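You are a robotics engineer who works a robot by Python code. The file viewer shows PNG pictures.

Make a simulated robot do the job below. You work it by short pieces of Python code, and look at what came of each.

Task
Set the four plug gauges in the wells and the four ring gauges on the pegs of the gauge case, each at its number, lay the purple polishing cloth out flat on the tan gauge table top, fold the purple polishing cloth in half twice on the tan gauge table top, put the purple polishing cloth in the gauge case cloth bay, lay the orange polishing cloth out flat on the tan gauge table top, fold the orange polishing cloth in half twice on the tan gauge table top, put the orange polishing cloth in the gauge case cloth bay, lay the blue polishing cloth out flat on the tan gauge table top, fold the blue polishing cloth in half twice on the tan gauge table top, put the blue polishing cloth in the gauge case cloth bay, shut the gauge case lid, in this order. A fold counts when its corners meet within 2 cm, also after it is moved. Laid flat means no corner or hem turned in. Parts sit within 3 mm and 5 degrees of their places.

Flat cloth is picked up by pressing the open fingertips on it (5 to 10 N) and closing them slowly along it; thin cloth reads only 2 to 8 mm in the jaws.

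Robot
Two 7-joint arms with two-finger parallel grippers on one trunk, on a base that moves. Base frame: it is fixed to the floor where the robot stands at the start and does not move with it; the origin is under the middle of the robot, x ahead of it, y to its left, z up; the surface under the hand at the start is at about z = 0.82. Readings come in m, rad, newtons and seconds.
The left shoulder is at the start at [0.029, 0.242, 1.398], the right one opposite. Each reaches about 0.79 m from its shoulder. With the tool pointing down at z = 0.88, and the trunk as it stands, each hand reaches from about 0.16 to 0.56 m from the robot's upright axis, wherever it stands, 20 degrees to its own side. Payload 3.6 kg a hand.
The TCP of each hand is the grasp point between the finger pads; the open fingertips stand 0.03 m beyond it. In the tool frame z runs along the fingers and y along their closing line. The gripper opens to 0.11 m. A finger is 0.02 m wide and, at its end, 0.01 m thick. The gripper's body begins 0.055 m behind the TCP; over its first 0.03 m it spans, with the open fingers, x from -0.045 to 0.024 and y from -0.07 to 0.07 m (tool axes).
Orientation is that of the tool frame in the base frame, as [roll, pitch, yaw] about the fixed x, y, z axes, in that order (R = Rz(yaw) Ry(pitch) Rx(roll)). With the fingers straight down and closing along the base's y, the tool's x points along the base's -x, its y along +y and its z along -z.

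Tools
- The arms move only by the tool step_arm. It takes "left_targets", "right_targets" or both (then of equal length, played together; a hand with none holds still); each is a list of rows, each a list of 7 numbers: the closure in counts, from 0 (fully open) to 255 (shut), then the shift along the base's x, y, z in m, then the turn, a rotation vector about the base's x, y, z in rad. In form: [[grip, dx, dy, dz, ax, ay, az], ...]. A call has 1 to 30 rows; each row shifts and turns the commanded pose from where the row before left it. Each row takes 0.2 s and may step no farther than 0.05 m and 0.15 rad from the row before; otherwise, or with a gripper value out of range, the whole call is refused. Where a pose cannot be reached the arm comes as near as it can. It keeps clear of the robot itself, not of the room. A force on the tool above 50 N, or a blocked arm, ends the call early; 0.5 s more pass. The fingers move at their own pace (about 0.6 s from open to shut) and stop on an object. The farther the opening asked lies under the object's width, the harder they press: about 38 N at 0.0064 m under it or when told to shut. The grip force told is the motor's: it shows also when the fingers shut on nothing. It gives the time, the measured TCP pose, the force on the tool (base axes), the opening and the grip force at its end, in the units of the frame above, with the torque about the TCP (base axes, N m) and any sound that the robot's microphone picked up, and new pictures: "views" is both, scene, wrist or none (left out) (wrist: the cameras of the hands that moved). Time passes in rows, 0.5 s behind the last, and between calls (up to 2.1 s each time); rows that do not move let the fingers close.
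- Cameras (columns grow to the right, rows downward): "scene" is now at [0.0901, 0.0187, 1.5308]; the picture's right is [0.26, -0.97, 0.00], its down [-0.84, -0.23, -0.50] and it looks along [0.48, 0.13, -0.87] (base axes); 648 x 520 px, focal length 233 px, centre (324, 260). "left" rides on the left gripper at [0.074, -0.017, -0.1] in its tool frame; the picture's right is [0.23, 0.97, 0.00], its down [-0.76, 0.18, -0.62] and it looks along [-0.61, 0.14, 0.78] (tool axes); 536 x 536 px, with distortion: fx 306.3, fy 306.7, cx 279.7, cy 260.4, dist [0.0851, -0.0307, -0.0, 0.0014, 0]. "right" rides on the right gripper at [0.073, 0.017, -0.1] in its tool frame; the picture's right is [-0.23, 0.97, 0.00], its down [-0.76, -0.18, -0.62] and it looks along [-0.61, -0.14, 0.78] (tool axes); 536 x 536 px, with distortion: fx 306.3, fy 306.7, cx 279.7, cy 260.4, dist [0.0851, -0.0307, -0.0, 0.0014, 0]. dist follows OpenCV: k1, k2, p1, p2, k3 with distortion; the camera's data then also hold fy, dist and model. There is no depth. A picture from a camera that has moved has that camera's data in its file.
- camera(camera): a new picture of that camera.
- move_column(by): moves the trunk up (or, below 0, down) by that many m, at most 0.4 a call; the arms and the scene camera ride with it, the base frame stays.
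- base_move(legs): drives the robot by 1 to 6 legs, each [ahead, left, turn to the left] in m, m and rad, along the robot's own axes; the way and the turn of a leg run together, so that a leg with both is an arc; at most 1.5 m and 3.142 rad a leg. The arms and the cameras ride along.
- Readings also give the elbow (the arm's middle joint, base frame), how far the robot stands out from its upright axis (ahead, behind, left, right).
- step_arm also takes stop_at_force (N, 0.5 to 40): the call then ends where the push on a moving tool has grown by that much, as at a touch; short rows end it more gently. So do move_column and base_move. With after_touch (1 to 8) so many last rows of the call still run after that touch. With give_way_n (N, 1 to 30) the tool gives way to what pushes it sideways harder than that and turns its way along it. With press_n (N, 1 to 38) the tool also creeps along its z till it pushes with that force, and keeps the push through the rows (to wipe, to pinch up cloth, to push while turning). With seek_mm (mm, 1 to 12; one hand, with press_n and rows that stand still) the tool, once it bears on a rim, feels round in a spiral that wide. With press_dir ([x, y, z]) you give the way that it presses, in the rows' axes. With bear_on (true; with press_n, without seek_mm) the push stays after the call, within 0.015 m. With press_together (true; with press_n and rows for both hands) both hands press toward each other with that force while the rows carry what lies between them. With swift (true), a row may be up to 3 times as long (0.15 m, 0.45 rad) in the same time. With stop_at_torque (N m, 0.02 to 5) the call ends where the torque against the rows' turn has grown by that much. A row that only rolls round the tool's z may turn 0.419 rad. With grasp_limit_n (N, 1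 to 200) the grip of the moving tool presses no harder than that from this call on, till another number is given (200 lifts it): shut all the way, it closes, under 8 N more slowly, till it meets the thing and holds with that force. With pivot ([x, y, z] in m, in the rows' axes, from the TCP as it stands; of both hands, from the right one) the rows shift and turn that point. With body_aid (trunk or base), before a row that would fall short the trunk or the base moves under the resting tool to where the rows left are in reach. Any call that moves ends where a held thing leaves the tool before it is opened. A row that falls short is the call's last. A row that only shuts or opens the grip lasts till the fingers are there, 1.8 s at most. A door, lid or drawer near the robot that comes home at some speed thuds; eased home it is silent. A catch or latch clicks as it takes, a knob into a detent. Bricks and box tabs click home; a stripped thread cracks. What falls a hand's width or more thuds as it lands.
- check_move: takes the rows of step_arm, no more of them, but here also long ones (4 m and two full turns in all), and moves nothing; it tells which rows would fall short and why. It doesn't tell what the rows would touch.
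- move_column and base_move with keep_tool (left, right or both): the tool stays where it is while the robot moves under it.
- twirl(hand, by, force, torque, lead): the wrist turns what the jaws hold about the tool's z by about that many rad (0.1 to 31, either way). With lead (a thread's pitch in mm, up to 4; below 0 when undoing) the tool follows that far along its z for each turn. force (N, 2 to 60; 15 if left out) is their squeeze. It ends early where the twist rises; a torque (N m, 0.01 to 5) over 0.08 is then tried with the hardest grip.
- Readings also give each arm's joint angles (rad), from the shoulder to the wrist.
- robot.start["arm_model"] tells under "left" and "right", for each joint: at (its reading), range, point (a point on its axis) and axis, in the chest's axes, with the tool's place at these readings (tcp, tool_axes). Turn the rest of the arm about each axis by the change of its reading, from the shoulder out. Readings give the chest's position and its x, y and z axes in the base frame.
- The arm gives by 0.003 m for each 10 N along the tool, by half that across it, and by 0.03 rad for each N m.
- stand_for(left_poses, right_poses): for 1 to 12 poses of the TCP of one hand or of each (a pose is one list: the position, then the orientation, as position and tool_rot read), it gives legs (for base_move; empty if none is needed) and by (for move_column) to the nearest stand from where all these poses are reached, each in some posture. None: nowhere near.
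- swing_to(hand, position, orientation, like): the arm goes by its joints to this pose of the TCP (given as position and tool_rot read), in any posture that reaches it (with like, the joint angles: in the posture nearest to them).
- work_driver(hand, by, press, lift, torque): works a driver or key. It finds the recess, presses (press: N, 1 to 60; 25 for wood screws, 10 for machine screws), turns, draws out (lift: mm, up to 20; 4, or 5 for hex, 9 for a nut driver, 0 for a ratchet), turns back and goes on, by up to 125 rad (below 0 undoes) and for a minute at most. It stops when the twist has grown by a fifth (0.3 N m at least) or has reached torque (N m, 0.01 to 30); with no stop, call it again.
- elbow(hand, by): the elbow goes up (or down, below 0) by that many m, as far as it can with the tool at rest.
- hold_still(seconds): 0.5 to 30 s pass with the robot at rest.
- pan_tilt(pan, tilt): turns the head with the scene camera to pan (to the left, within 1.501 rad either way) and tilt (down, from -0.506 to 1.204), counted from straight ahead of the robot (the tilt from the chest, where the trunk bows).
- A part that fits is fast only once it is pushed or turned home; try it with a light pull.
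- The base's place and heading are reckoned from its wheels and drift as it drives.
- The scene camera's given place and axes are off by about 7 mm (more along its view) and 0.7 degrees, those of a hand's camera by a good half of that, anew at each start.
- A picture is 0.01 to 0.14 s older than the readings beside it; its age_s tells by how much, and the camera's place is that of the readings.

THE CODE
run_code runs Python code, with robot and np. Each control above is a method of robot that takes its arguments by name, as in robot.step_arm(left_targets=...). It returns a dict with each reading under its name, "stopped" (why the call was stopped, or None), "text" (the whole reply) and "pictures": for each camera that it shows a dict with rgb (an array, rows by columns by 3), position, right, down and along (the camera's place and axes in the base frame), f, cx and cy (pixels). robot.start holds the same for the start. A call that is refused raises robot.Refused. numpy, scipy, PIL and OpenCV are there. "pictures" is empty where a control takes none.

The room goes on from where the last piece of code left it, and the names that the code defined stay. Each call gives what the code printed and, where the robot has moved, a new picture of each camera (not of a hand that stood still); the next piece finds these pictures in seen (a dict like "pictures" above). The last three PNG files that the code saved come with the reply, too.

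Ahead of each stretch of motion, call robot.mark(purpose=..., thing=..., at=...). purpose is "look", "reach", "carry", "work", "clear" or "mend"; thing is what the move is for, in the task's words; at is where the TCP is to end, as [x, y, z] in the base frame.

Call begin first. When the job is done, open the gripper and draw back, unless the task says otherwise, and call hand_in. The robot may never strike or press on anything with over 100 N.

Request:
begin()

```text
The code runs in /workdir/runs/start0.
t: 0.0
left_position: [0.3451, 0.4119, 1.3741]
left_tool_rot: [3.138, 0.005, 3.137]
left_ft_force: [0.0, 0.0, 0.0]
left_torque: [0.0, 0.0, 0.0]
left_width: 0.11
left_finger_force: 0.1
left_joint angles: [-0.038, 2.149, 0.204, 1.913, 2.709, -1.792, 0.951]
left_elbow: [0.0679, 0.4998, 1.5721]
right_position: [0.3486, 0.0052, 1.3446]
right_tool_rot: [3.14, 0.001, 3.133]
right_ft_force: [0.0, 0.0, 0.0]
right_torque: [0.0, 0.0, 0.0]
right_width: 0.11
right_finger_force: 0.0
right_joint angles: [2.173, 0.208, -1.761, 1.77, -1.541, 1.7, -2.185]
right_elbow: [0.2919, -0.278, 1.5638]
trunk travel left (down, up): [-0.512, 0.251]
robot x, y, heading: [0.0025, -0.0019, 0.001]
stands out: [0.41, 0.32, 0.58, 0.33]
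chest position: [0.0091, 0.0002, 1.3985]
chest axes: [[0.9997, 0.0, -0.0245], [0.0, 1.0, -0.0002], [0.0245, 0.0002, 0.9997]]
head pan, tilt: [0.264, 1.045]
at 0 s; pictures: scene, right, left
```

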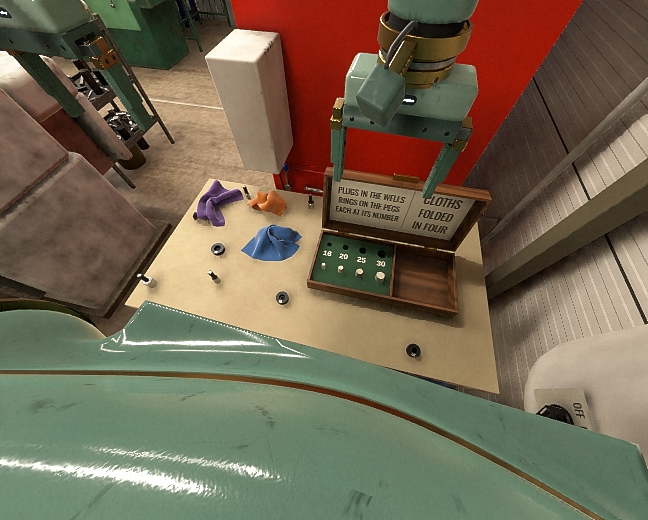

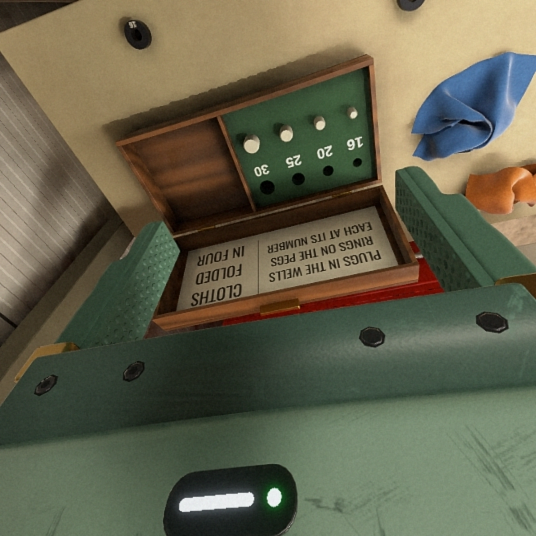

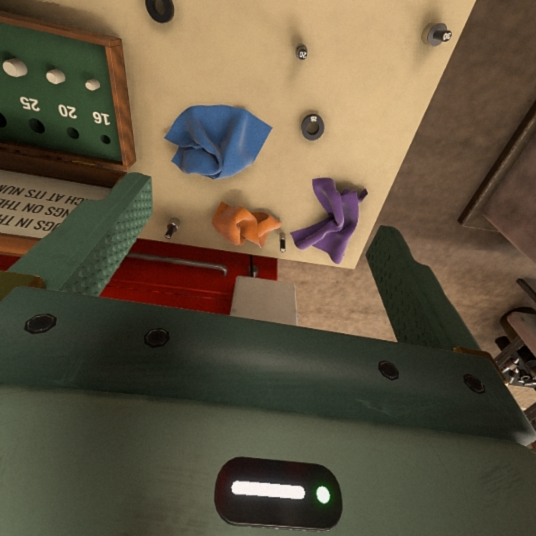

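```python
import numpy as np, cv2, json
from PIL import Image
print(robot.start.keys())
for k,p in robot.start['pictures'].items():
    print(k,{a:(b if a!='rgb' else b.shape) for a,b in p.items()})
print(robot.start['arm_model'])
print([m for m in dir(robot) if not m.startswith('_')])
def crop(p,x0,y0,x1,y1,s,name):
    im=p['rgb'] if isinstance(p,dict) else p
    c=cv2.resize(im[y0:y1,x0:x1],None,fx=s,fy=s,interpolation=cv2.INTER_CUBIC)
    Image.fromarray(c).save(name)
P0=robot.start['pictures']
crop(P0['scene'],110,150,510,410,4,'a.png')
crop(P0['left'],0,0,536,300,3,'b.png')
crop(P0['right'],0,0,536,340,3,'c.png')
```

```text
dict_keys(['stopped', 'text', 't', 'left_position', 'left_tool_rot', 'left_ft_force', 'left_torque', 'left_width', 'left_finger_force', 'left_joint angles', 'left_elbow', 'right_position', 'right_tool_rot', 'right_ft_force', 'right_torque', 'right_width', 'right_finger_force', 'right_joint angles', 'right_elbow', 'trunk travel left (down, up)', 'robot x, y, heading', 'stands out', 'chest position', 'chest axes', 'head pan, tilt', 'pictures', 'arm_model'])
scene {'position': array([0.0901, 0.0187, 1.5308]), 'right': array([ 2.607e-01, -9.654e-01,  1.000e-04]), 'down': array([-0.8356, -0.2257, -0.5008]), 'along': array([ 0.4835,  0.1305, -0.8655]), 'f': 233.3, 'cx': 324.0, 'cy': 260.0, 'age_s': 0.094, 'rgb': (520, 648, 3)}
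right {'position': array([0.2748, 0.0236, 1.4451]), 'right': array([0.2367, 0.9716, 0.0027]), 'down': array([ 0.7578, -0.1863,  0.6254]), 'along': array([ 0.6081, -0.146 , -0.7803]), 'f': 306.3, 'cx': 279.7, 'cy': 260.4, 'fy': 306.7, 'dist': array([ 0.0851, -0.0307, -0.    ,  0.0014,  0.    ]), 'model': 'radial', 'age_s': 0.084, 'rgb': (536, 536, 3)}
left {'position': array([0.2711, 0.3951, 1.4731]), 'right': array([-0.222 ,  0.975 ,  0.0025]), 'down': array([0.7578, 0.1708, 0.6298]), 'along': array([ 0.6137,  0.1417, -0.7768]), 'f': 306.3, 'cx': 279.7, 'cy': 260.4, 'fy': 306.7, 'dist': array([ 0.0851, -0.0307, -0.    ,  0.0014,  0.    ]), 'model': 'radial', 'age_s': 0.084, 'rgb': (536, 536, 3)}
{'left': {'at': [-0.0377, 2.14937, 0.20385, 1.91306, 2.70927, -1.79315, 0.9512], 'range': [[-1.15192, 2.96706], [-0.40143, 2.56563], [-2.56563, 2.56563], [0.03491, 2.51327], [-2.86234, 2.86234], [-2.86234, 2.86234], [-3.00197, 3.00197]], 'point': [[0.0195, 0.1734, 0.0003], [0.0195, 0.2415, 0.0003], [0.0214, 0.3198, 0.0514], [0.0546, 0.4994, 0.1747], [0.1497, 0.4858, 0.1856], [0.33, 0.4104, 0.1742], [0.3317, 0.4106, 0.1192]], 'axis': [[0.0, -1.0, -0.0002], [0.9993, 0.0, -0.0373], [-0.0204, -0.8372, -0.5465], [0.1717, 0.5356, -0.8268], [-0.921, 0.3852, 0.0583], [-0.7225, -0.5011, 0.4764], [-0.0305, -0.0039, 0.9995]], 'slides': [False, False, False, False, False, False, False], 'tcp': [0.3358, 0.4112, -0.0157], 'tool_axes': [[-0.9995, 0.0053, -0.0305], [0.0052, 1.0, 0.0041], [0.0305, 0.0039, -0.9995]]}, 'right': {'at': [2.17293, 0.20804, -1.76051, 1.76941, -1.54182, 1.70013, -2.18602], 'range': [[-1.15192, 2.96706], [-0.40143, 2.56563], [-2.56563, 2.56563], [0.03491, 2.51327], [-2.86234, 2.86234], [-2.86234, 2.86234], [-3.00197, 3.00197]], 'point': [[0.0195, -0.1739, 0.0002], [0.0195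, -0.242, 0.0002], [0.095, -0.2613, 0.0521], [0.279, -0.2784, 0.172], [0.3137, -0.1882, 0.1739], [0.3352, 0.0042, 0.1448], [0.3366, 0.0043, 0.0898]], 'axis': [[0.0, -1.0, -0.0002], [0.5668, 0.0002, -0.8239], [0.8061, -0.2066, 0.5545], [-0.5245, 0.1844, 0.8312], [0.1096, 0.9828, -0.1489], [-0.6892, 0.5074, -0.5173], [0.0259, 0.0018, -0.9997]], 'slides': [False, False, False, False, False, False, False], 'tcp': [0.3401, 0.0046, -0.0452], 'tool_axes': [[-0.9996, 0.0096, -0.0259], [0.0095, 1.0, 0.002], [0.0259, 0.0018, -0.9997]]}}
['Refused', 'start']
at 0 s; pictures: a.png, b.png, c.png
```

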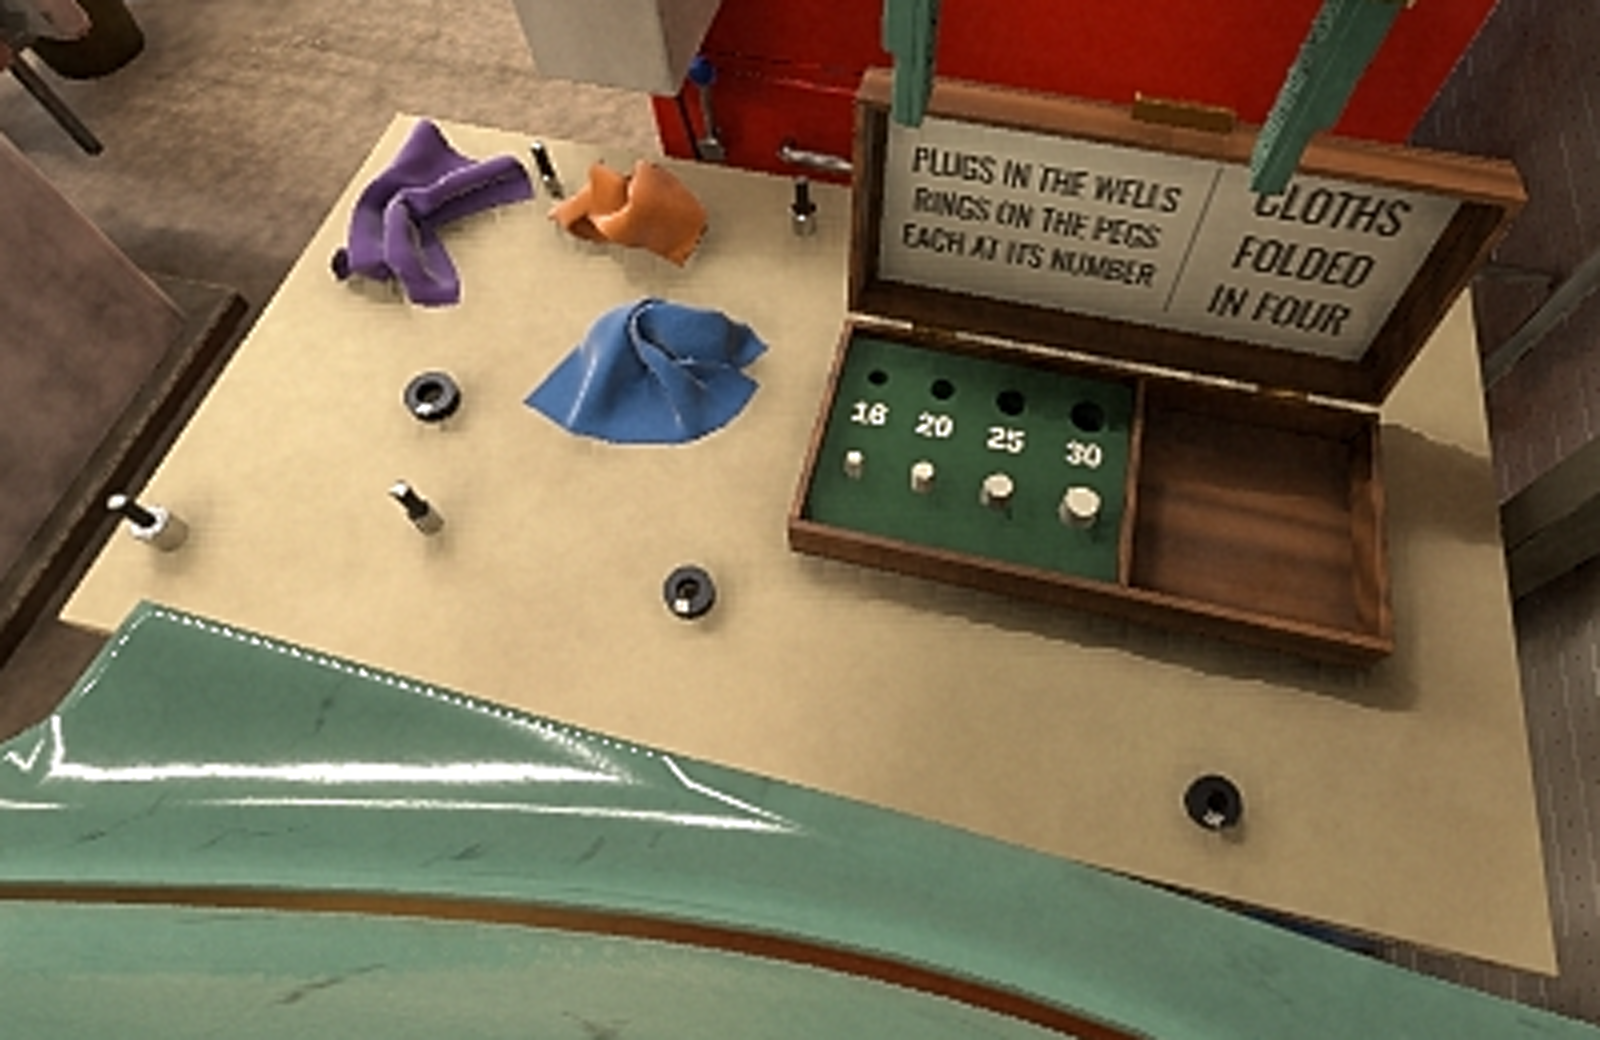

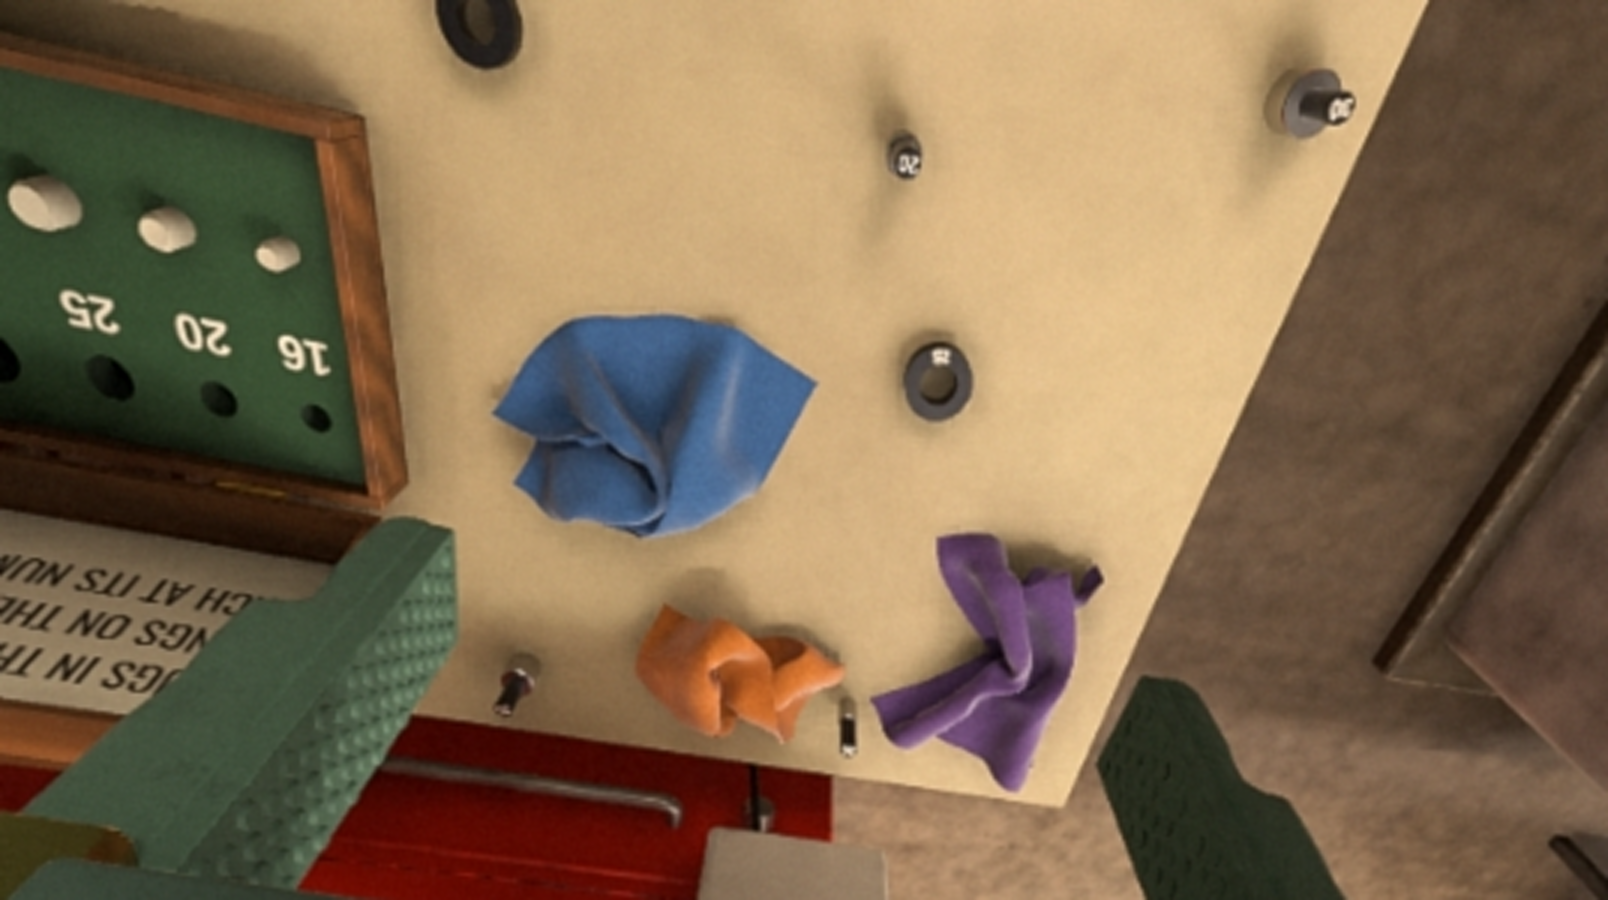

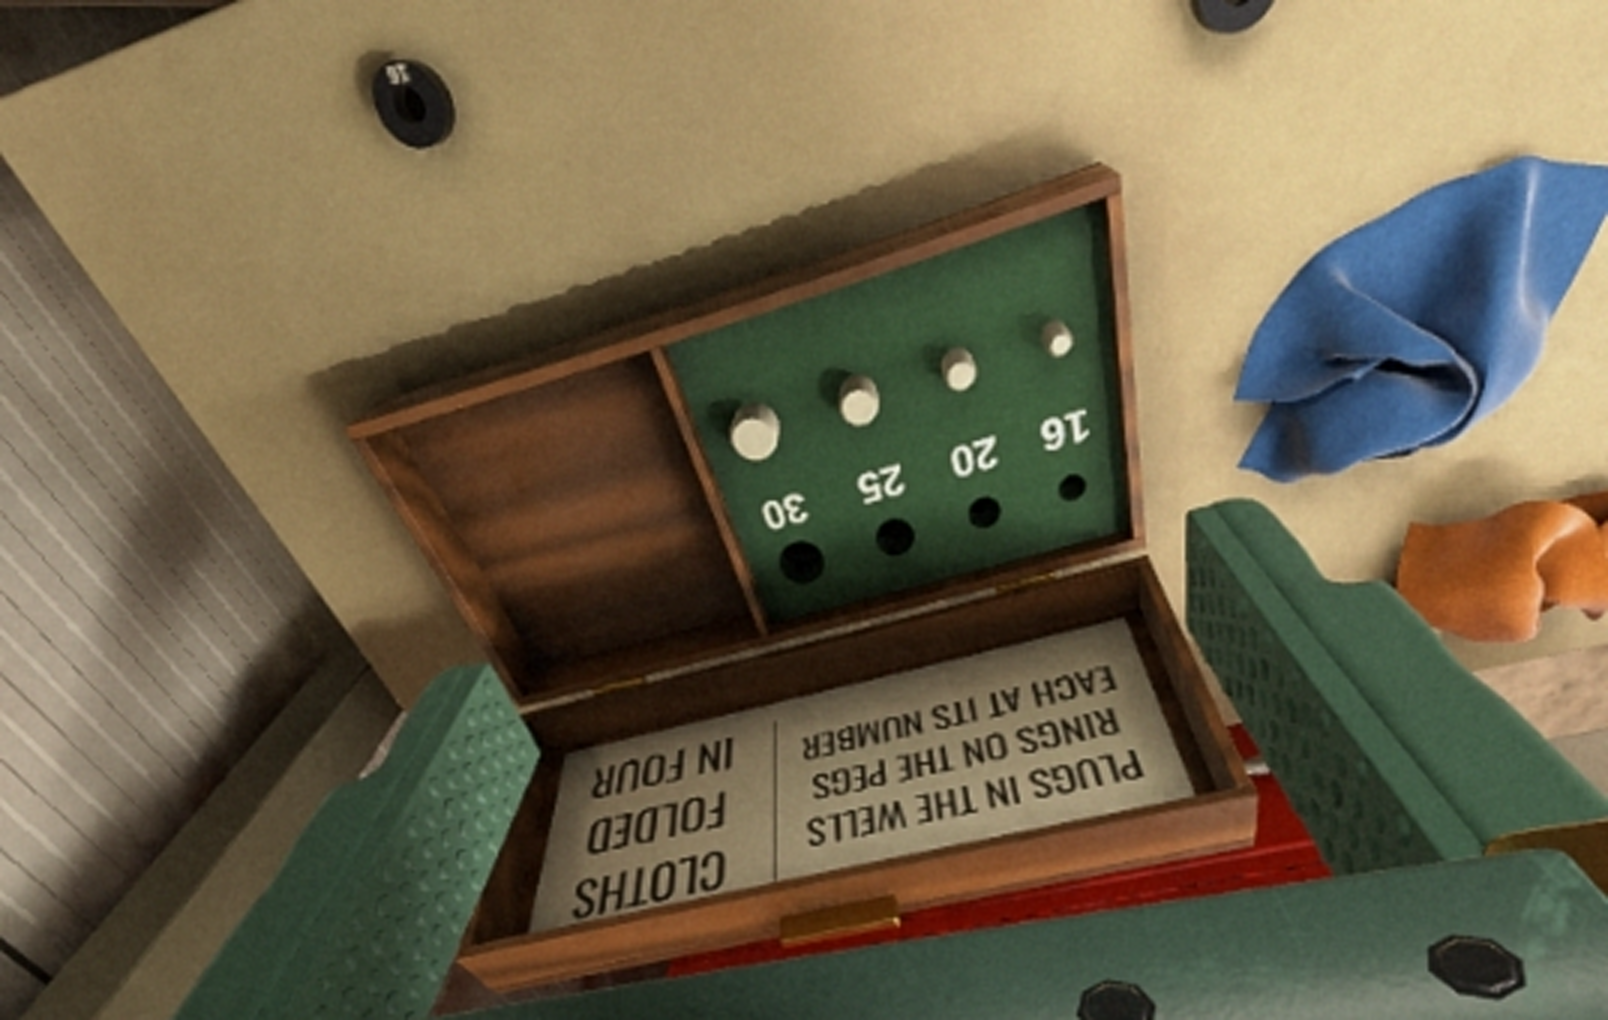

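```python
from scipy.spatial.transform import Rotation as Rot
np.set_printoptions(precision=4,suppress=True,linewidth=160)
def K(p): return np.array([[p['f'],0,p['cx']],[0,p.get('fy',p['f']),p['cy']],[0,0,1.]])
def D(p): return np.array(p.get('dist',np.zeros(5)),float)
def RC(p):
    M=np.stack([p['right'],p['down'],p['along']],1).astype(float)
    u,s,vt=np.linalg.svd(M); return u@vt
def ray(p,u,v):
    x,y=cv2.undistortPoints(np.array([[[u,v]]],float),K(p),D(p))[0,0]
    d=RC(p)@np.array([x,y,1.]); return np.array(p['position'],float),d/np.linalg.norm(d)
def onz(p,u,v,z):
    o,d=ray(p,u,v); return o+d*(z-o[2])/d[2]
def proj(p,X):
    X=np.atleast_2d(X).astype(float); c=(X-p['position'])@RC(p)
    x=c[:,0]/c[:,2];y=c[:,1]/c[:,2];k1,k2,p1,p2,k3=D(p);r=x*x+y*y
    f=1+k1*r+k2*r*r+k3*r**3
    xd=x*f+2*p1*x*y+p2*(r+2*x*x);yd=y*f+p1*(r+2*y*y)+2*p2*x*y
    k=K(p);o=np.stack([k[0,0]*xd+k[0,2],k[1,1]*yd+k[1,2]],1)
    o[(c[:,2]<=0)|(r>2.6)]=-1e4
    return o
def tri(*obs):
    A=np.zeros((3,3));b=np.zeros(3);rs=[]
    for p,u,v in obs:
        o,d=ray(p,u,v);M=np.eye(3)-np.outer(d,d);A+=M;b+=M@o;rs.append((o,M))
    X=np.linalg.solve(A,b);return X,[round(float(np.linalg.norm(M@(X-o))),4) for o,M in rs]
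def ortho(p,x0,x1,y0,y1,z,res=0.001,name=None,grid=0.05):
    # top view: up = +x, left = +y
    xs=np.arange(x1,x0,-res);ys=np.arange(y1,y0,-res)
    XX,YY=np.meshgrid(xs,ys,indexing='ij')
    uv=proj(p,np.stack([XX.ravel(),YY.ravel(),np.full(XX.size,z)],1)).astype(np.float32)
    im=cv2.remap(p['rgb'],uv[:,0].reshape(XX.shape),uv[:,1].reshape(XX.shape),cv2.INTER_CUBIC)
    if name:
        g=im.copy()
        if grid:
            ov=g.copy()
            for x in np.arange(np.ceil(x0/grid)*grid,x1,grid):
                r=int(round((x1-x)/res));cv2.line(ov,(0,r),(g.shape[1],r),(255,255,255),1)
            for y in np.arange(np.ceil(y0/grid)*grid,y1,grid):
                c=int(round((y1-y)/res));cv2.line(ov,(c,0),(c,g.shape[0]),(255,255,255),1)
            g=cv2.addWeighted(ov,0.3,g,0.7,0)
            for x in np.arange(np.ceil(x0/grid)*grid,x1,grid):
                r=int(round((x1-x)/res));cv2.putText(g,'%.2f'%x,(2,r-2),0,0.45,(0,255,255),1)
            for y in np.arange(np.ceil(y0/grid)*grid,y1,grid):
                c=int(round((y1-y)/res));cv2.putText(g,'%.2f'%y,(c+2,12),0,0.45,(0,255,255),1)
        Image.fromarray(g).save(name)
    return im
S=P0['scene'];L=P0['left'];R=P0['right']
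s=lambda u,v:(S,110+(u+.5)/4-.5,150+(v+.5)/4-.5)
l=lambda u,v:(L,(u+.5)/3-.5,(v+.5)/3-.5)
r=lambda u,v:(R,(u+.5)/3-.5,(v+.5)/3-.5)
print('table far left',tri(s(398,114),l(1064,806)))
print('blue corner',tri(s(526,402),l(817,383)))
print('blue corner2',tri(s(768,347),l(514,483),r(1238,466)))
print('blue corner3',tri(s(758,385),l(492,413),r(1234,400)))
print('well16',tri(s(877,377),l(316,418),r(1072,488)))
print('well20',tri(s(942,389),l(219,399),r(984,512)))
print('well25',tri(s(1011,403),l(111,378),r(895,537)))
print('well30',tri(s(1087,416),r(801,562)))
print('peg16',tri(s(853,457),l(274,256),r(1059,344)))
print('peg20',tri(s(922,470),l(162,231),r(960,375)))
print('peg25',tri(s(997,484),l(38,205),r(858,405)))
print('peg30',tri(s(1081,501),r(754,437)))
print('case FL top',tri(s(789,527),l(362,116),r(1120,176)))
print('case FR top',tri(s(1392,650),r(350,430)))
print('lid top L',tri(s(860,98),r(1256,795)))
print('lid top R',tri(s(1524,200),r(458,958)))
print('ring25',tri(s(432,394),l(938,382)))
print('ring16',tri(s(1213,800),r(412,105)))
print('ringX',tri(s(689,590),l(478,22)))
print('plug30 top',tri(s(118,502),l(1341,108)))
print('plug20 top',tri(s(400,490),l(908,163)))
print('plug16 top',tri(s(537,149),l(849,749)))
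print('plug25 top',tri(s(801,183),l(504,708)))
ortho(S,0.1,0.95,-0.45,0.85,0.82,0.001,'a.png')
ortho(L,0.1,0.95,-0.45,0.85,0.82,0.001,'b.png')
ortho(R,0.1,0.95,-0.45,0.85,0.82,0.001,'c.png')
```

```text
table far left (array([0.7612, 0.7223, 0.8231]), [0.0046, 0.0046])
blue corner (array([0.4518, 0.4239, 0.821 ]), [0.0034, 0.0034])
blue corner2 (array([0.5612, 0.2293, 0.8278]), [0.0028, 0.0052, 0.0032])
blue corner3 (array([0.5103, 0.2202, 0.8433]), [0.0038, 0.0052, 0.0024])
well16 (array([0.5338, 0.118 , 0.8603]), [0.0032, 0.0047, 0.0031])
well20 (array([0.5368, 0.0613, 0.8586]), [0.0027, 0.0046, 0.0035])
well25 (array([0.5393, 0.0011, 0.858 ]), [0.0032, 0.0048, 0.0032])
well30 (array([ 0.5307, -0.0616,  0.874 ]), [0.0026, 0.0026])
peg16 (array([0.442 , 0.1146, 0.8763]), [0.0027, 0.0036, 0.0033])
peg20 (array([0.4443, 0.0583, 0.8764]), [0.0027, 0.0032, 0.0036])
peg25 (array([ 0.4466, -0.002 ,  0.8771]), [0.003, 0.0034, 0.0046])
peg30 (array([ 0.4406, -0.0652,  0.8934]), [0.0022, 0.0022])
case FL top (array([0.3757, 0.1548, 0.8489]), [0.0044, 0.0029, 0.002])
case FR top (array([ 0.3867, -0.2965,  0.883 ]), [0.0017, 0.0017])
lid top L (array([0.6312, 0.1631, 1.0654]), [0.0003, 0.0003])
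lid top R (array([ 0.6169, -0.2794,  1.0955]), [0.002, 0.002])
ring25 (array([0.4305, 0.5003, 0.8346]), [0.003, 0.003])
ring16 (array([ 0.2586, -0.1915,  0.8529]), [0.0025, 0.0025])
ringX (array([0.3173, 0.2156, 0.8342]), [0.0037, 0.0037])
plug30 top (array([0.2534, 0.6537, 0.8816]), [0.0028, 0.0028])
plug20 top (array([0.3191, 0.4457, 0.8858]), [0.0034, 0.0034])
plug16 top (array([0.6913, 0.502 , 0.889 ]), [0.0055, 0.0055])
plug25 top (array([0.7094, 0.2392, 0.8933]), [0.0044, 0.0044])
at 0 s; pictures: a.png, b.png, c.png
```

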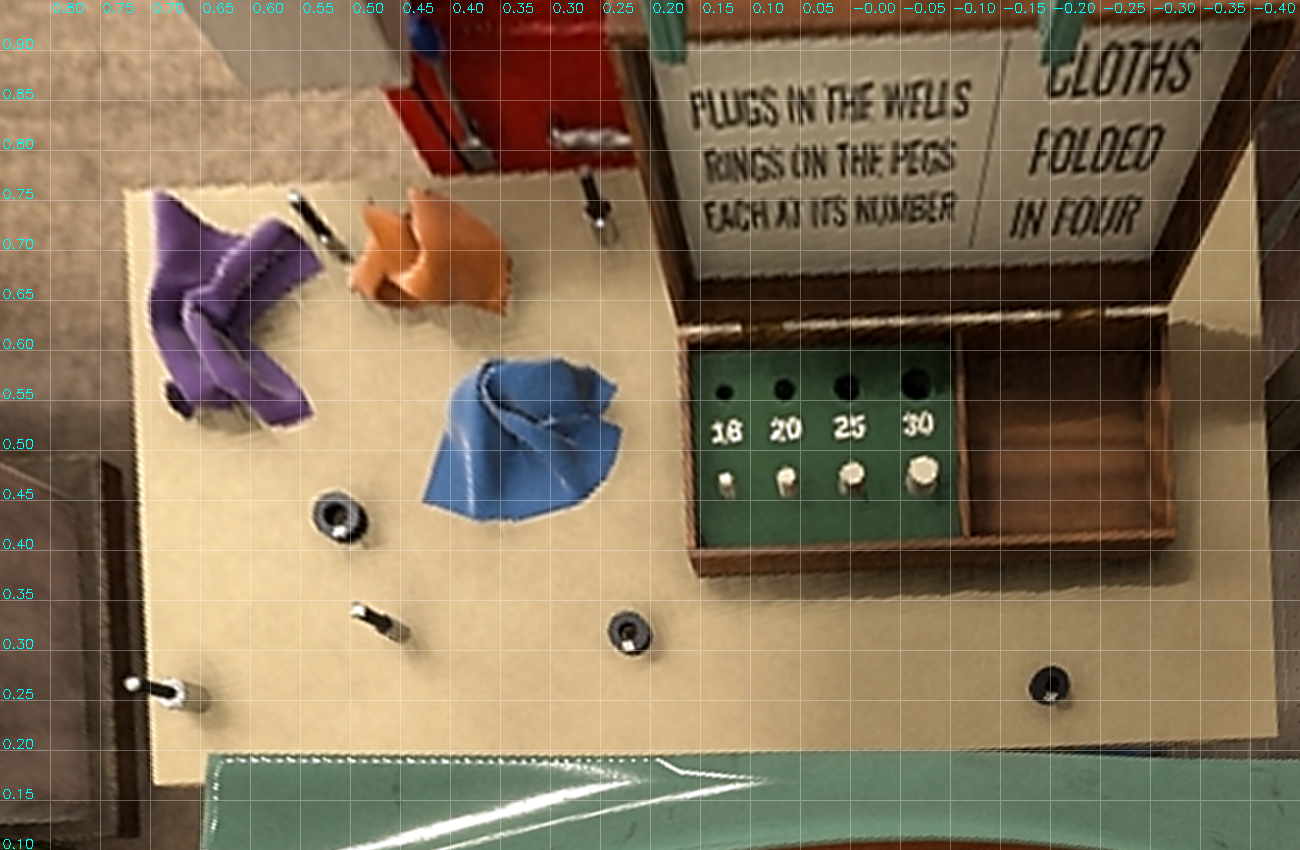

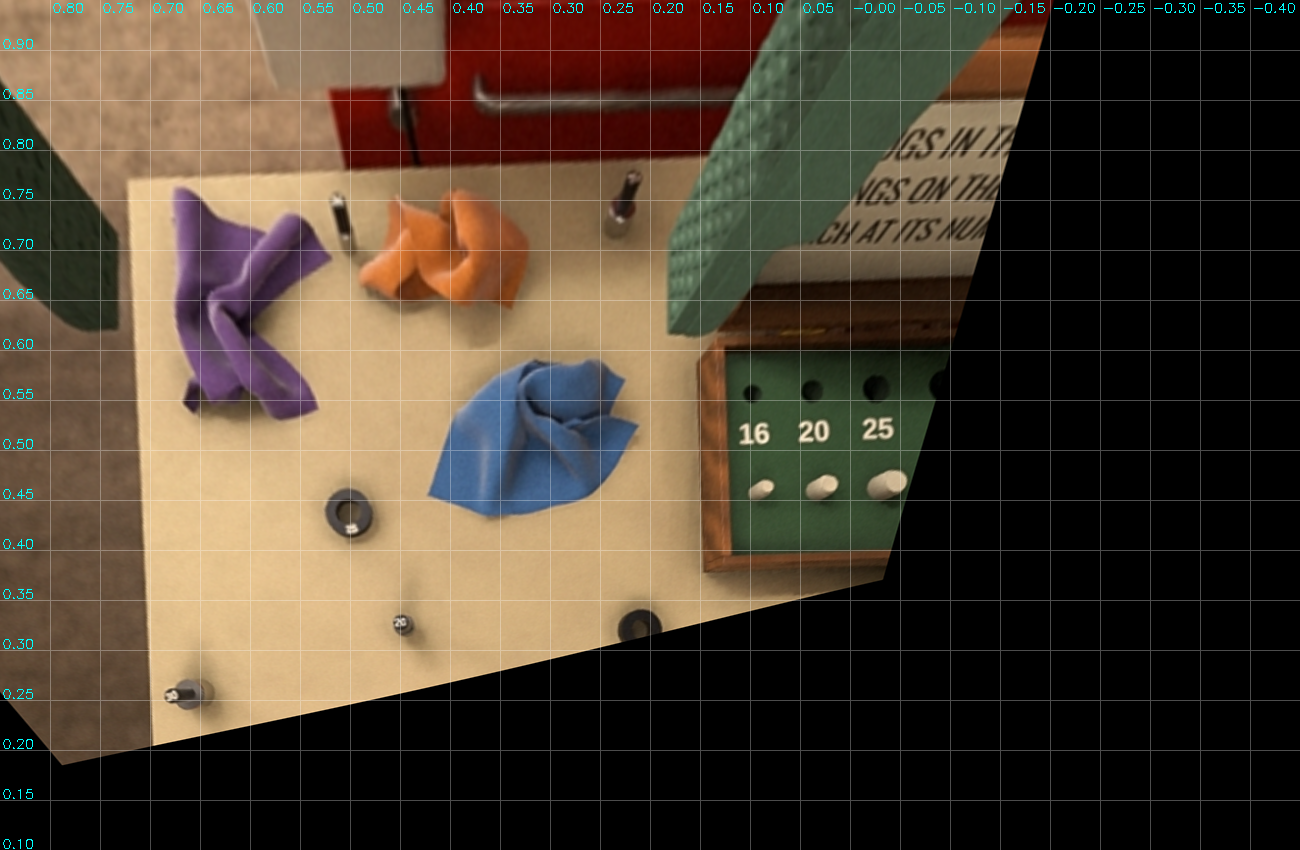

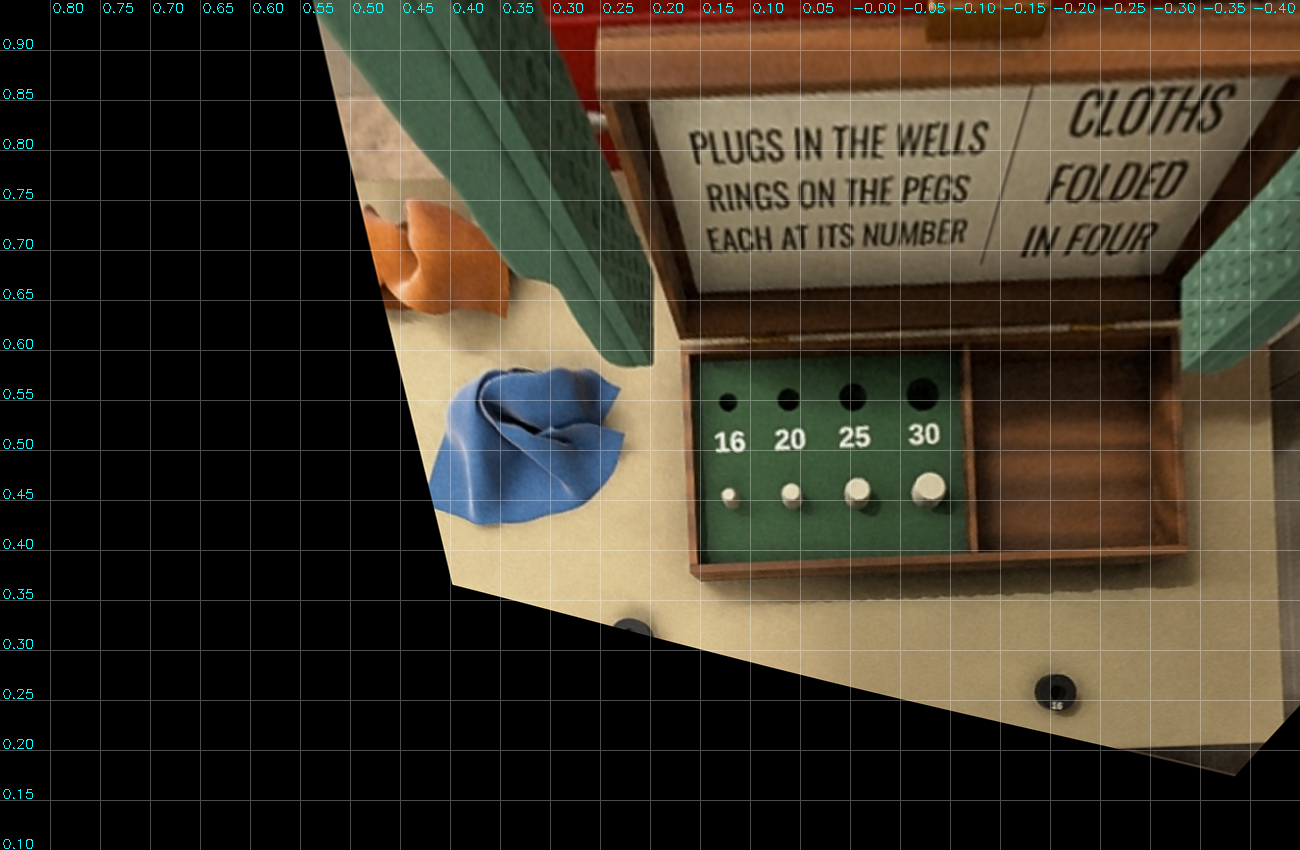

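```python
def cam(name,n=1):
    ps=[robot.camera(camera=name)['pictures'][name] for _ in range(n)]
    p=dict(ps[-1]); p['rgb']=np.clip(np.mean([q['rgb'].astype(float) for q in ps],0)+.5,0,255).astype(np.uint8); return p
L=cam('left',4);S=cam('scene',4)
crop(L,150,90,390,280,6,'a.png')
crop(S,180,170,340,280,9,'b.png')
dn=[np.pi,0,np.pi]
for nm,p in dict(p16=[.69,.5,.88],p25=[.71,.24,.88],p30=[.25,.65,.88],w16=[.535,.118,.9],w30=[.54,-.062,.9],purple=[.62,.62,.85],).items():
    try: print(nm,robot.stand_for(left_poses=[p+dn])['text'])
    except Exception as e: print(nm,e)
st=robot.start
for nm,p in dict(p16=[.69,.5,.88],p25=[.71,.24,.88],p30=[.25,.65,.88],w16=[.535,.118,.9],w30=[.54,-.062,.9],purple=[.62,.62,.85],).items():
    d=np.array(p)-st['left_position']
    print(nm,robot.check_move(left_targets=[[0,*d,0,0,0]])['text'])
```

```text
p16 legs: [[0.075, 0.15, 0.0], [0.0, 0.0, -0.524]]
by: -0.2
p25 legs: [[0.075, 0.0, 0.0], [0.0, 0.0, -0.524]]
by: -0.2
p30 legs: []
by: -0.2
w16 legs: []
by: -0.3
w30 legs: [[0.075, -0.075, 0.0]]
by: -0.2
purple legs: [[0.075, 0.225, 0.0], [0.0, 0.0, -0.262]]
by: -0.2
p16 left hand would fall short: row 1 (row 1: joint 1, 2, 5 at its end (1 is at the shoulder); short by 0.297 m and 0.0 rad; the last pose is in reach with the trunk moved by -0.4 m; with body_aid the robot looks for a place from which the rows are in reach)
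p25 left hand would fall short: row 1 (row 1: joint 1, 2 at its end (1 is at the shoulder); short by 0.326 m and 0.0 rad; the last pose is in reach with the trunk moved by -0.3 m; with body_aid the robot looks for a place from which the rows are in reach)
p30 every row is in reach
w16 left hand would fall short: row 1 (row 1: joint 1, 2 at its end (1 is at the shoulder); short by 0.255 m and 0.0 rad; another posture of the arm reaches the last pose; with body_aid the robot looks for a place from which the rows are in reach)
w30 left hand would fall short: row 1 (row 1: joint 1, 2 at its end (1 is at the shoulder); short by 0.37 m and 0.0 rad; the last pose is in reach with the trunk moved by -0.25 m; with body_aid the robot looks for a place from which the rows are in reach)
purple left hand would fall short: row 1 (row 1: joint 1, 5 at its end (1 is at the shoulder); short by 0.304 m and 0.0 rad; the last pose is in reach with the trunk moved by -0.4 m; with body_aid the robot looks for a place from which the rows are in reach)
at 0 s; pictures: scene, a.png, b.png
```

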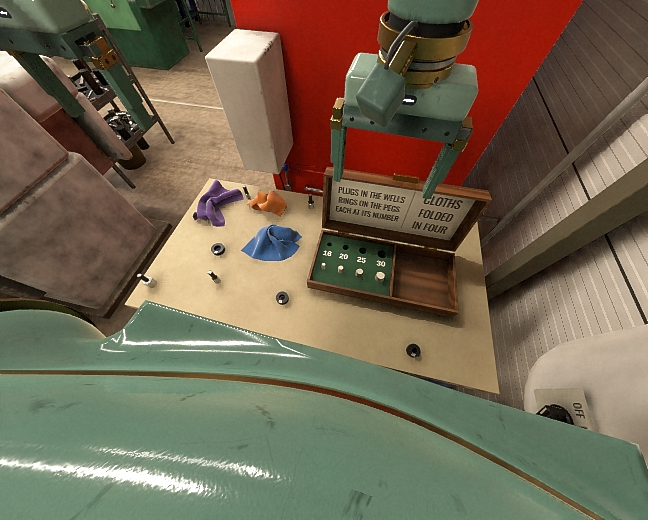

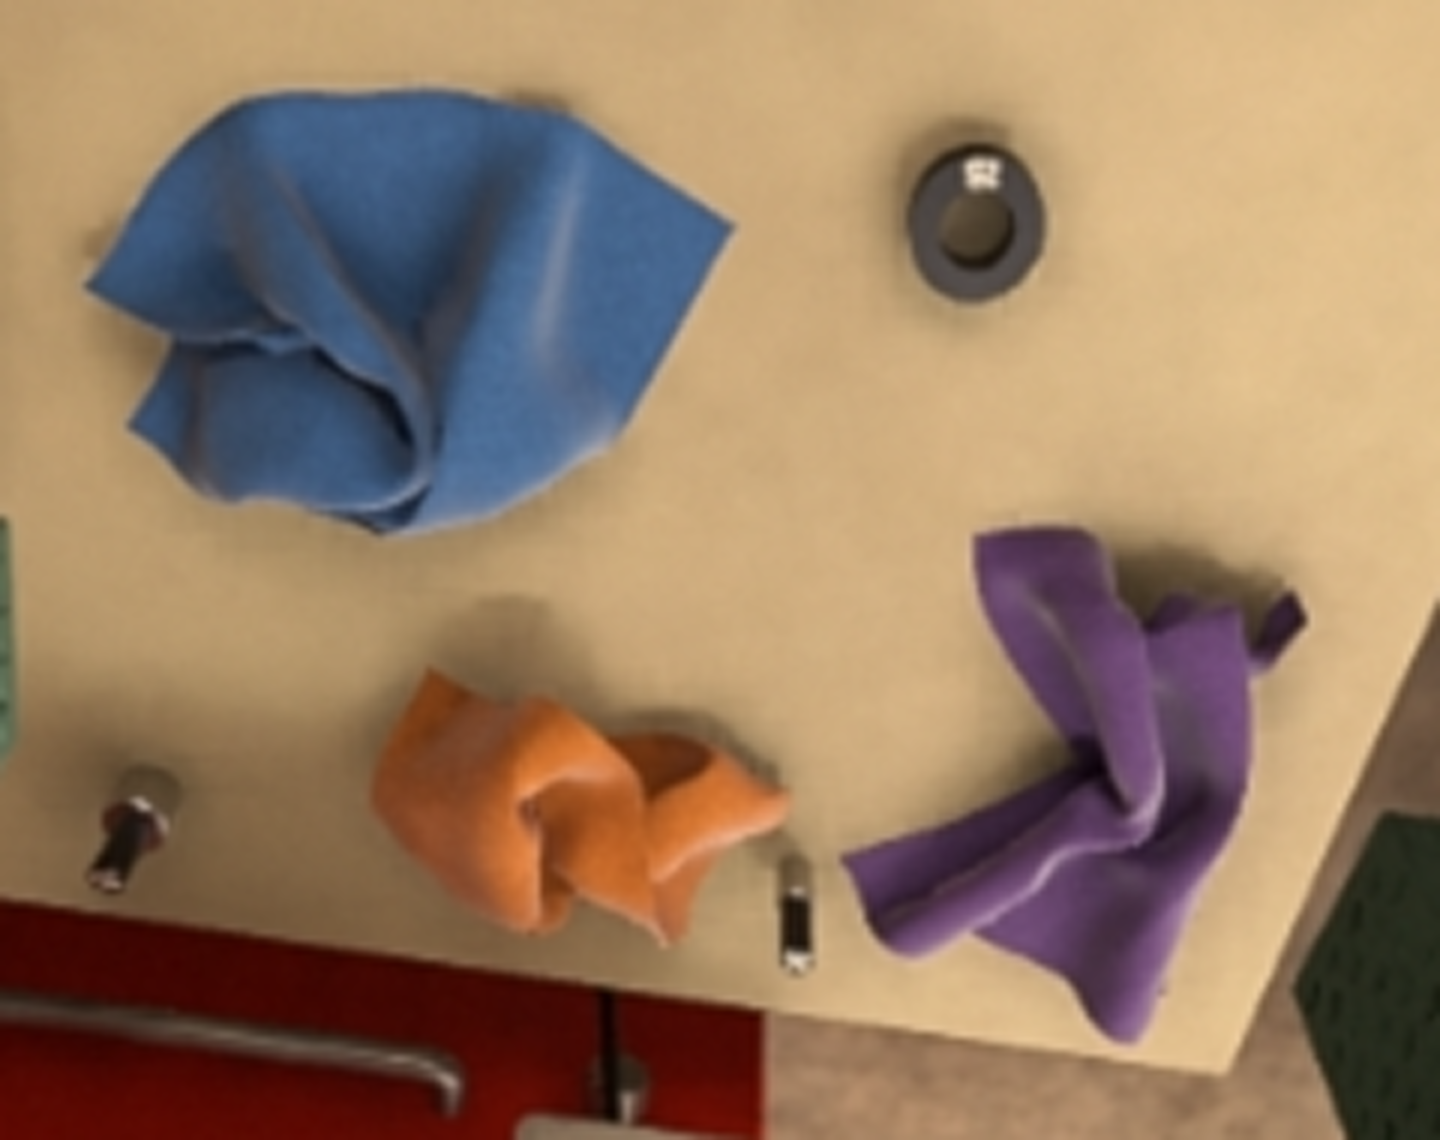

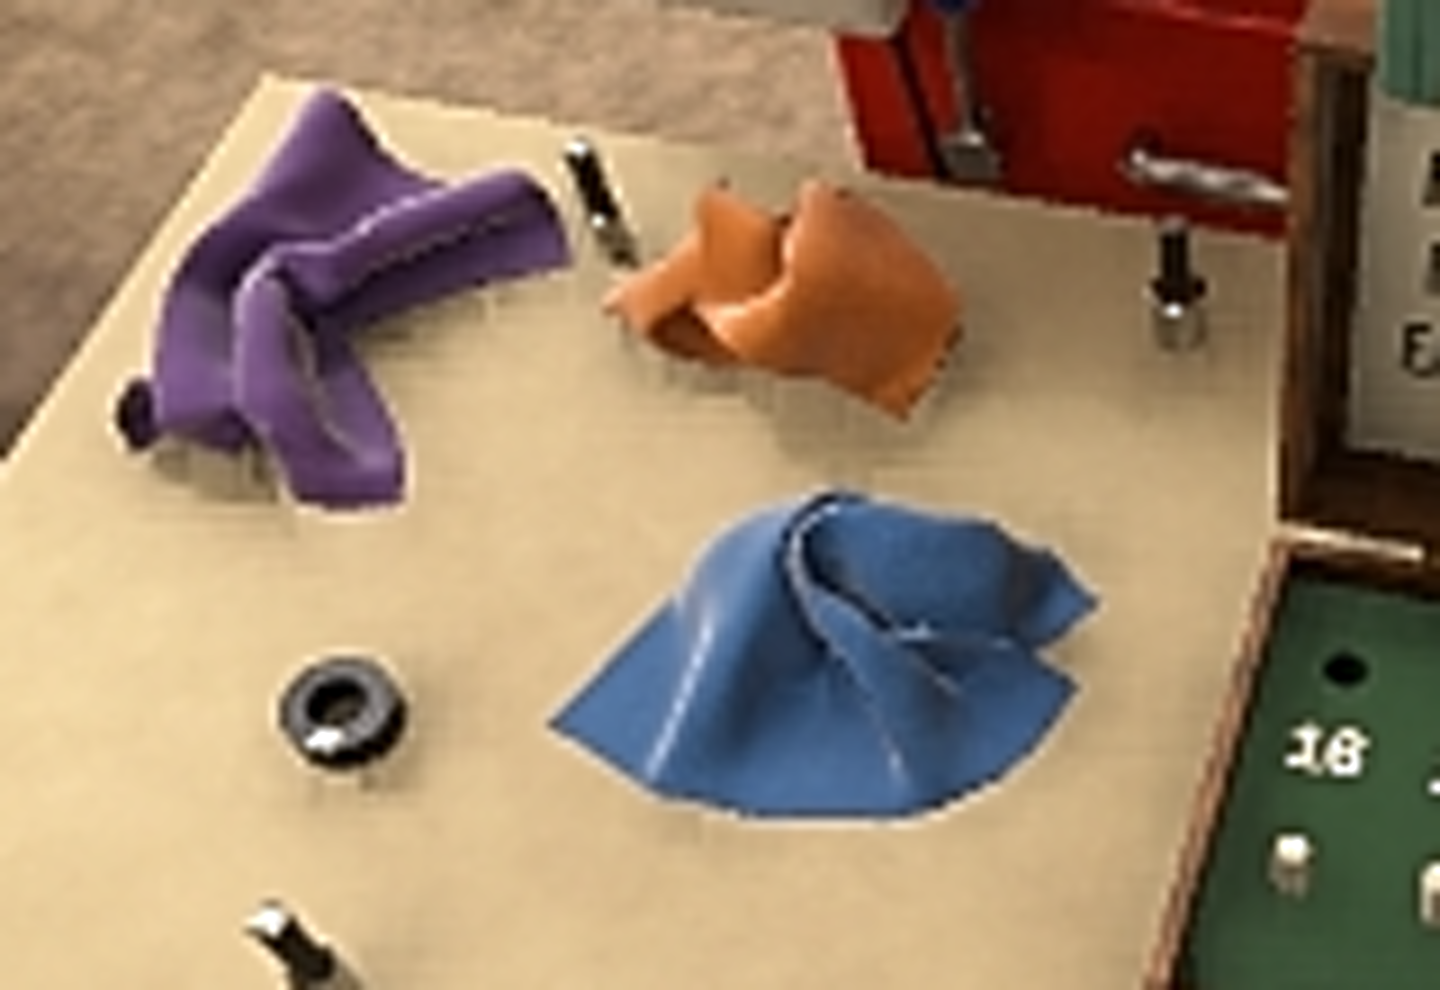

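```python
print('box',tri((S,243,167),(L,297,284)),tri((S,279,174),(L,236,277)))
ST=dict(robot.start)
def upd(r):
    for k,v in r.items():
        if k not in('pictures','text'): ST[k]=v
    return r
robot.mark(purpose='reach',thing='plug gauge 20',at=[0.345,0.412,1.12])
r_=upd(robot.move_column(by=-0.25)); print(r_['text'])
```

```text
box (array([0.8111, 0.5682, 0.873 ]), [0.0026, 0.0026]) (array([0.8159, 0.4062, 0.8732]), [0.0069, 0.0069])
t: 1.6
left_position: [0.3454, 0.4124, 1.3091]
left_tool_rot: [3.138, 0.005, 3.137]
left_ft_force: [0.3, -0.1, 0.2]
left_torque: [0.02, 0.04, 0.0]
left_width: 0.11
left_finger_force: 0.0
left_joint angles: [0.03, 2.236, 0.075, 1.948, 2.707, -1.653, 0.838]
left_elbow: [0.0678, 0.4859, 1.5359]
right_position: [0.3498, 0.004, 1.2809]
right_tool_rot: [-3.14, 0.004, 3.131]
right_ft_force: [0.0, 0.1, 0.0]
right_torque: [0.0, 0.0, -0.01]
right_width: 0.11
right_finger_force: 0.2
right_joint angles: [2.162, 0.216, -1.738, 1.801, -1.58, 1.71, -2.154]
right_elbow: [0.304, -0.281, 1.5]
the right upper arm leant on something, up to 81 N
trunk travel left (down, up): [-0.456, 0.307]
robot x, y, heading: [0.0025, -0.0019, 0.001]
stands out: [0.41, 0.32, 0.56, 0.33]
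chest position: [0.0157, 0.0006, 1.3426]
chest axes: [[0.999, -0.0001, -0.0438], [0.0001, 1.0, -0.0006], [0.0438, 0.0006, 0.999]]
head pan, tilt: [0.264, 1.045]
hardest press of base, trunk or arm so far: 58 N
stops so far: 1
stopped: the arm was blocked (no touch is felt); the commanded pose is now the measured one
at 2 s; hardest press of base, trunk or arm so far: 58 N; pictures: scene, right, left
```

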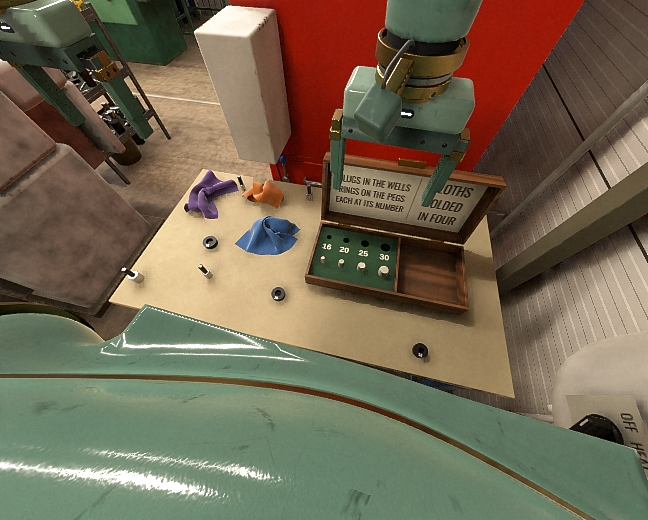

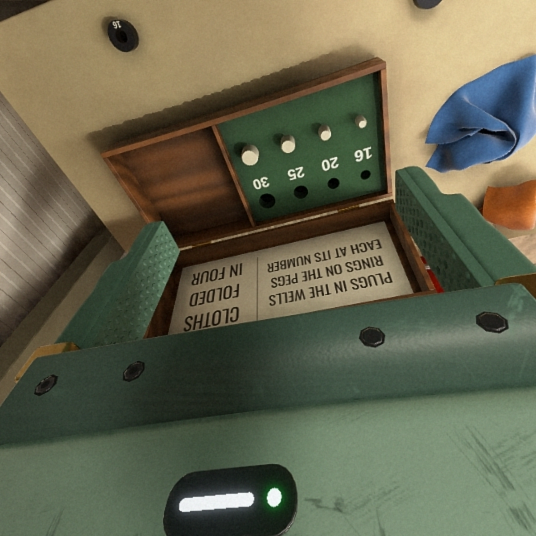

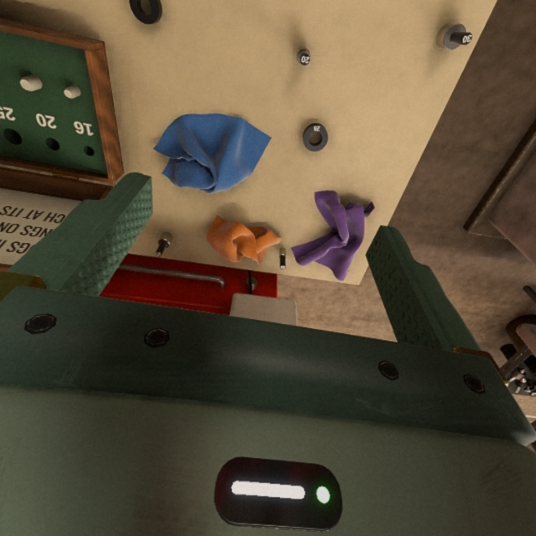

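```python
P1=dict(seen)
robot.mark(purpose='look',thing='obstacle at the right arm',at=list(ST['right_position']))
r_=upd(robot.pan_tilt(pan=-1.2,tilt=0.6)); print(r_['text'])
SR=r_['pictures']['scene']
crop(SR,0,0,648,520,2,'a.png')
```

```text
t: 3.5
left_position: [0.3452, 0.4124, 1.3092]
left_tool_rot: [3.138, 0.005, 3.137]
left_ft_force: [0.5, -0.1, 0.4]
left_torque: [0.01, 0.05, 0.01]
left_width: 0.11
left_finger_force: 0.0
left_joint angles: [0.031, 2.236, 0.075, 1.948, 2.707, -1.653, 0.838]
left_elbow: [0.0678, 0.4859, 1.5359]
right_position: [0.3496, 0.0039, 1.2807]
right_tool_rot: [-3.138, 0.004, 3.131]
right_ft_force: [0.0, 0.3, 0.1]
right_torque: [-0.04, 0.01, 0.0]
right_width: 0.11
right_finger_force: 0.0
right_joint angles: [2.162, 0.216, -1.74, 1.801, -1.58, 1.71, -2.154]
right_elbow: [0.3041, -0.281, 1.499]
the right upper arm leant on something, up to 40 N
trunk travel left (down, up): [-0.456, 0.307]
robot x, y, heading: [0.0025, -0.0019, 0.001]
stands out: [0.41, 0.32, 0.56, 0.33]
chest position: [0.0155, 0.0007, 1.3424]
chest axes: [[0.999, 0.0, -0.0437], [0.0, 1.0, -0.0006], [0.0437, 0.0006, 0.999]]
head pan, tilt: [-1.201, 0.599]
hardest press of base, trunk or arm so far: 58 N
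stops so far: 1
at 4 s; hardest press of base, trunk or arm so far: 58 N; pictures: scene, a.png
```

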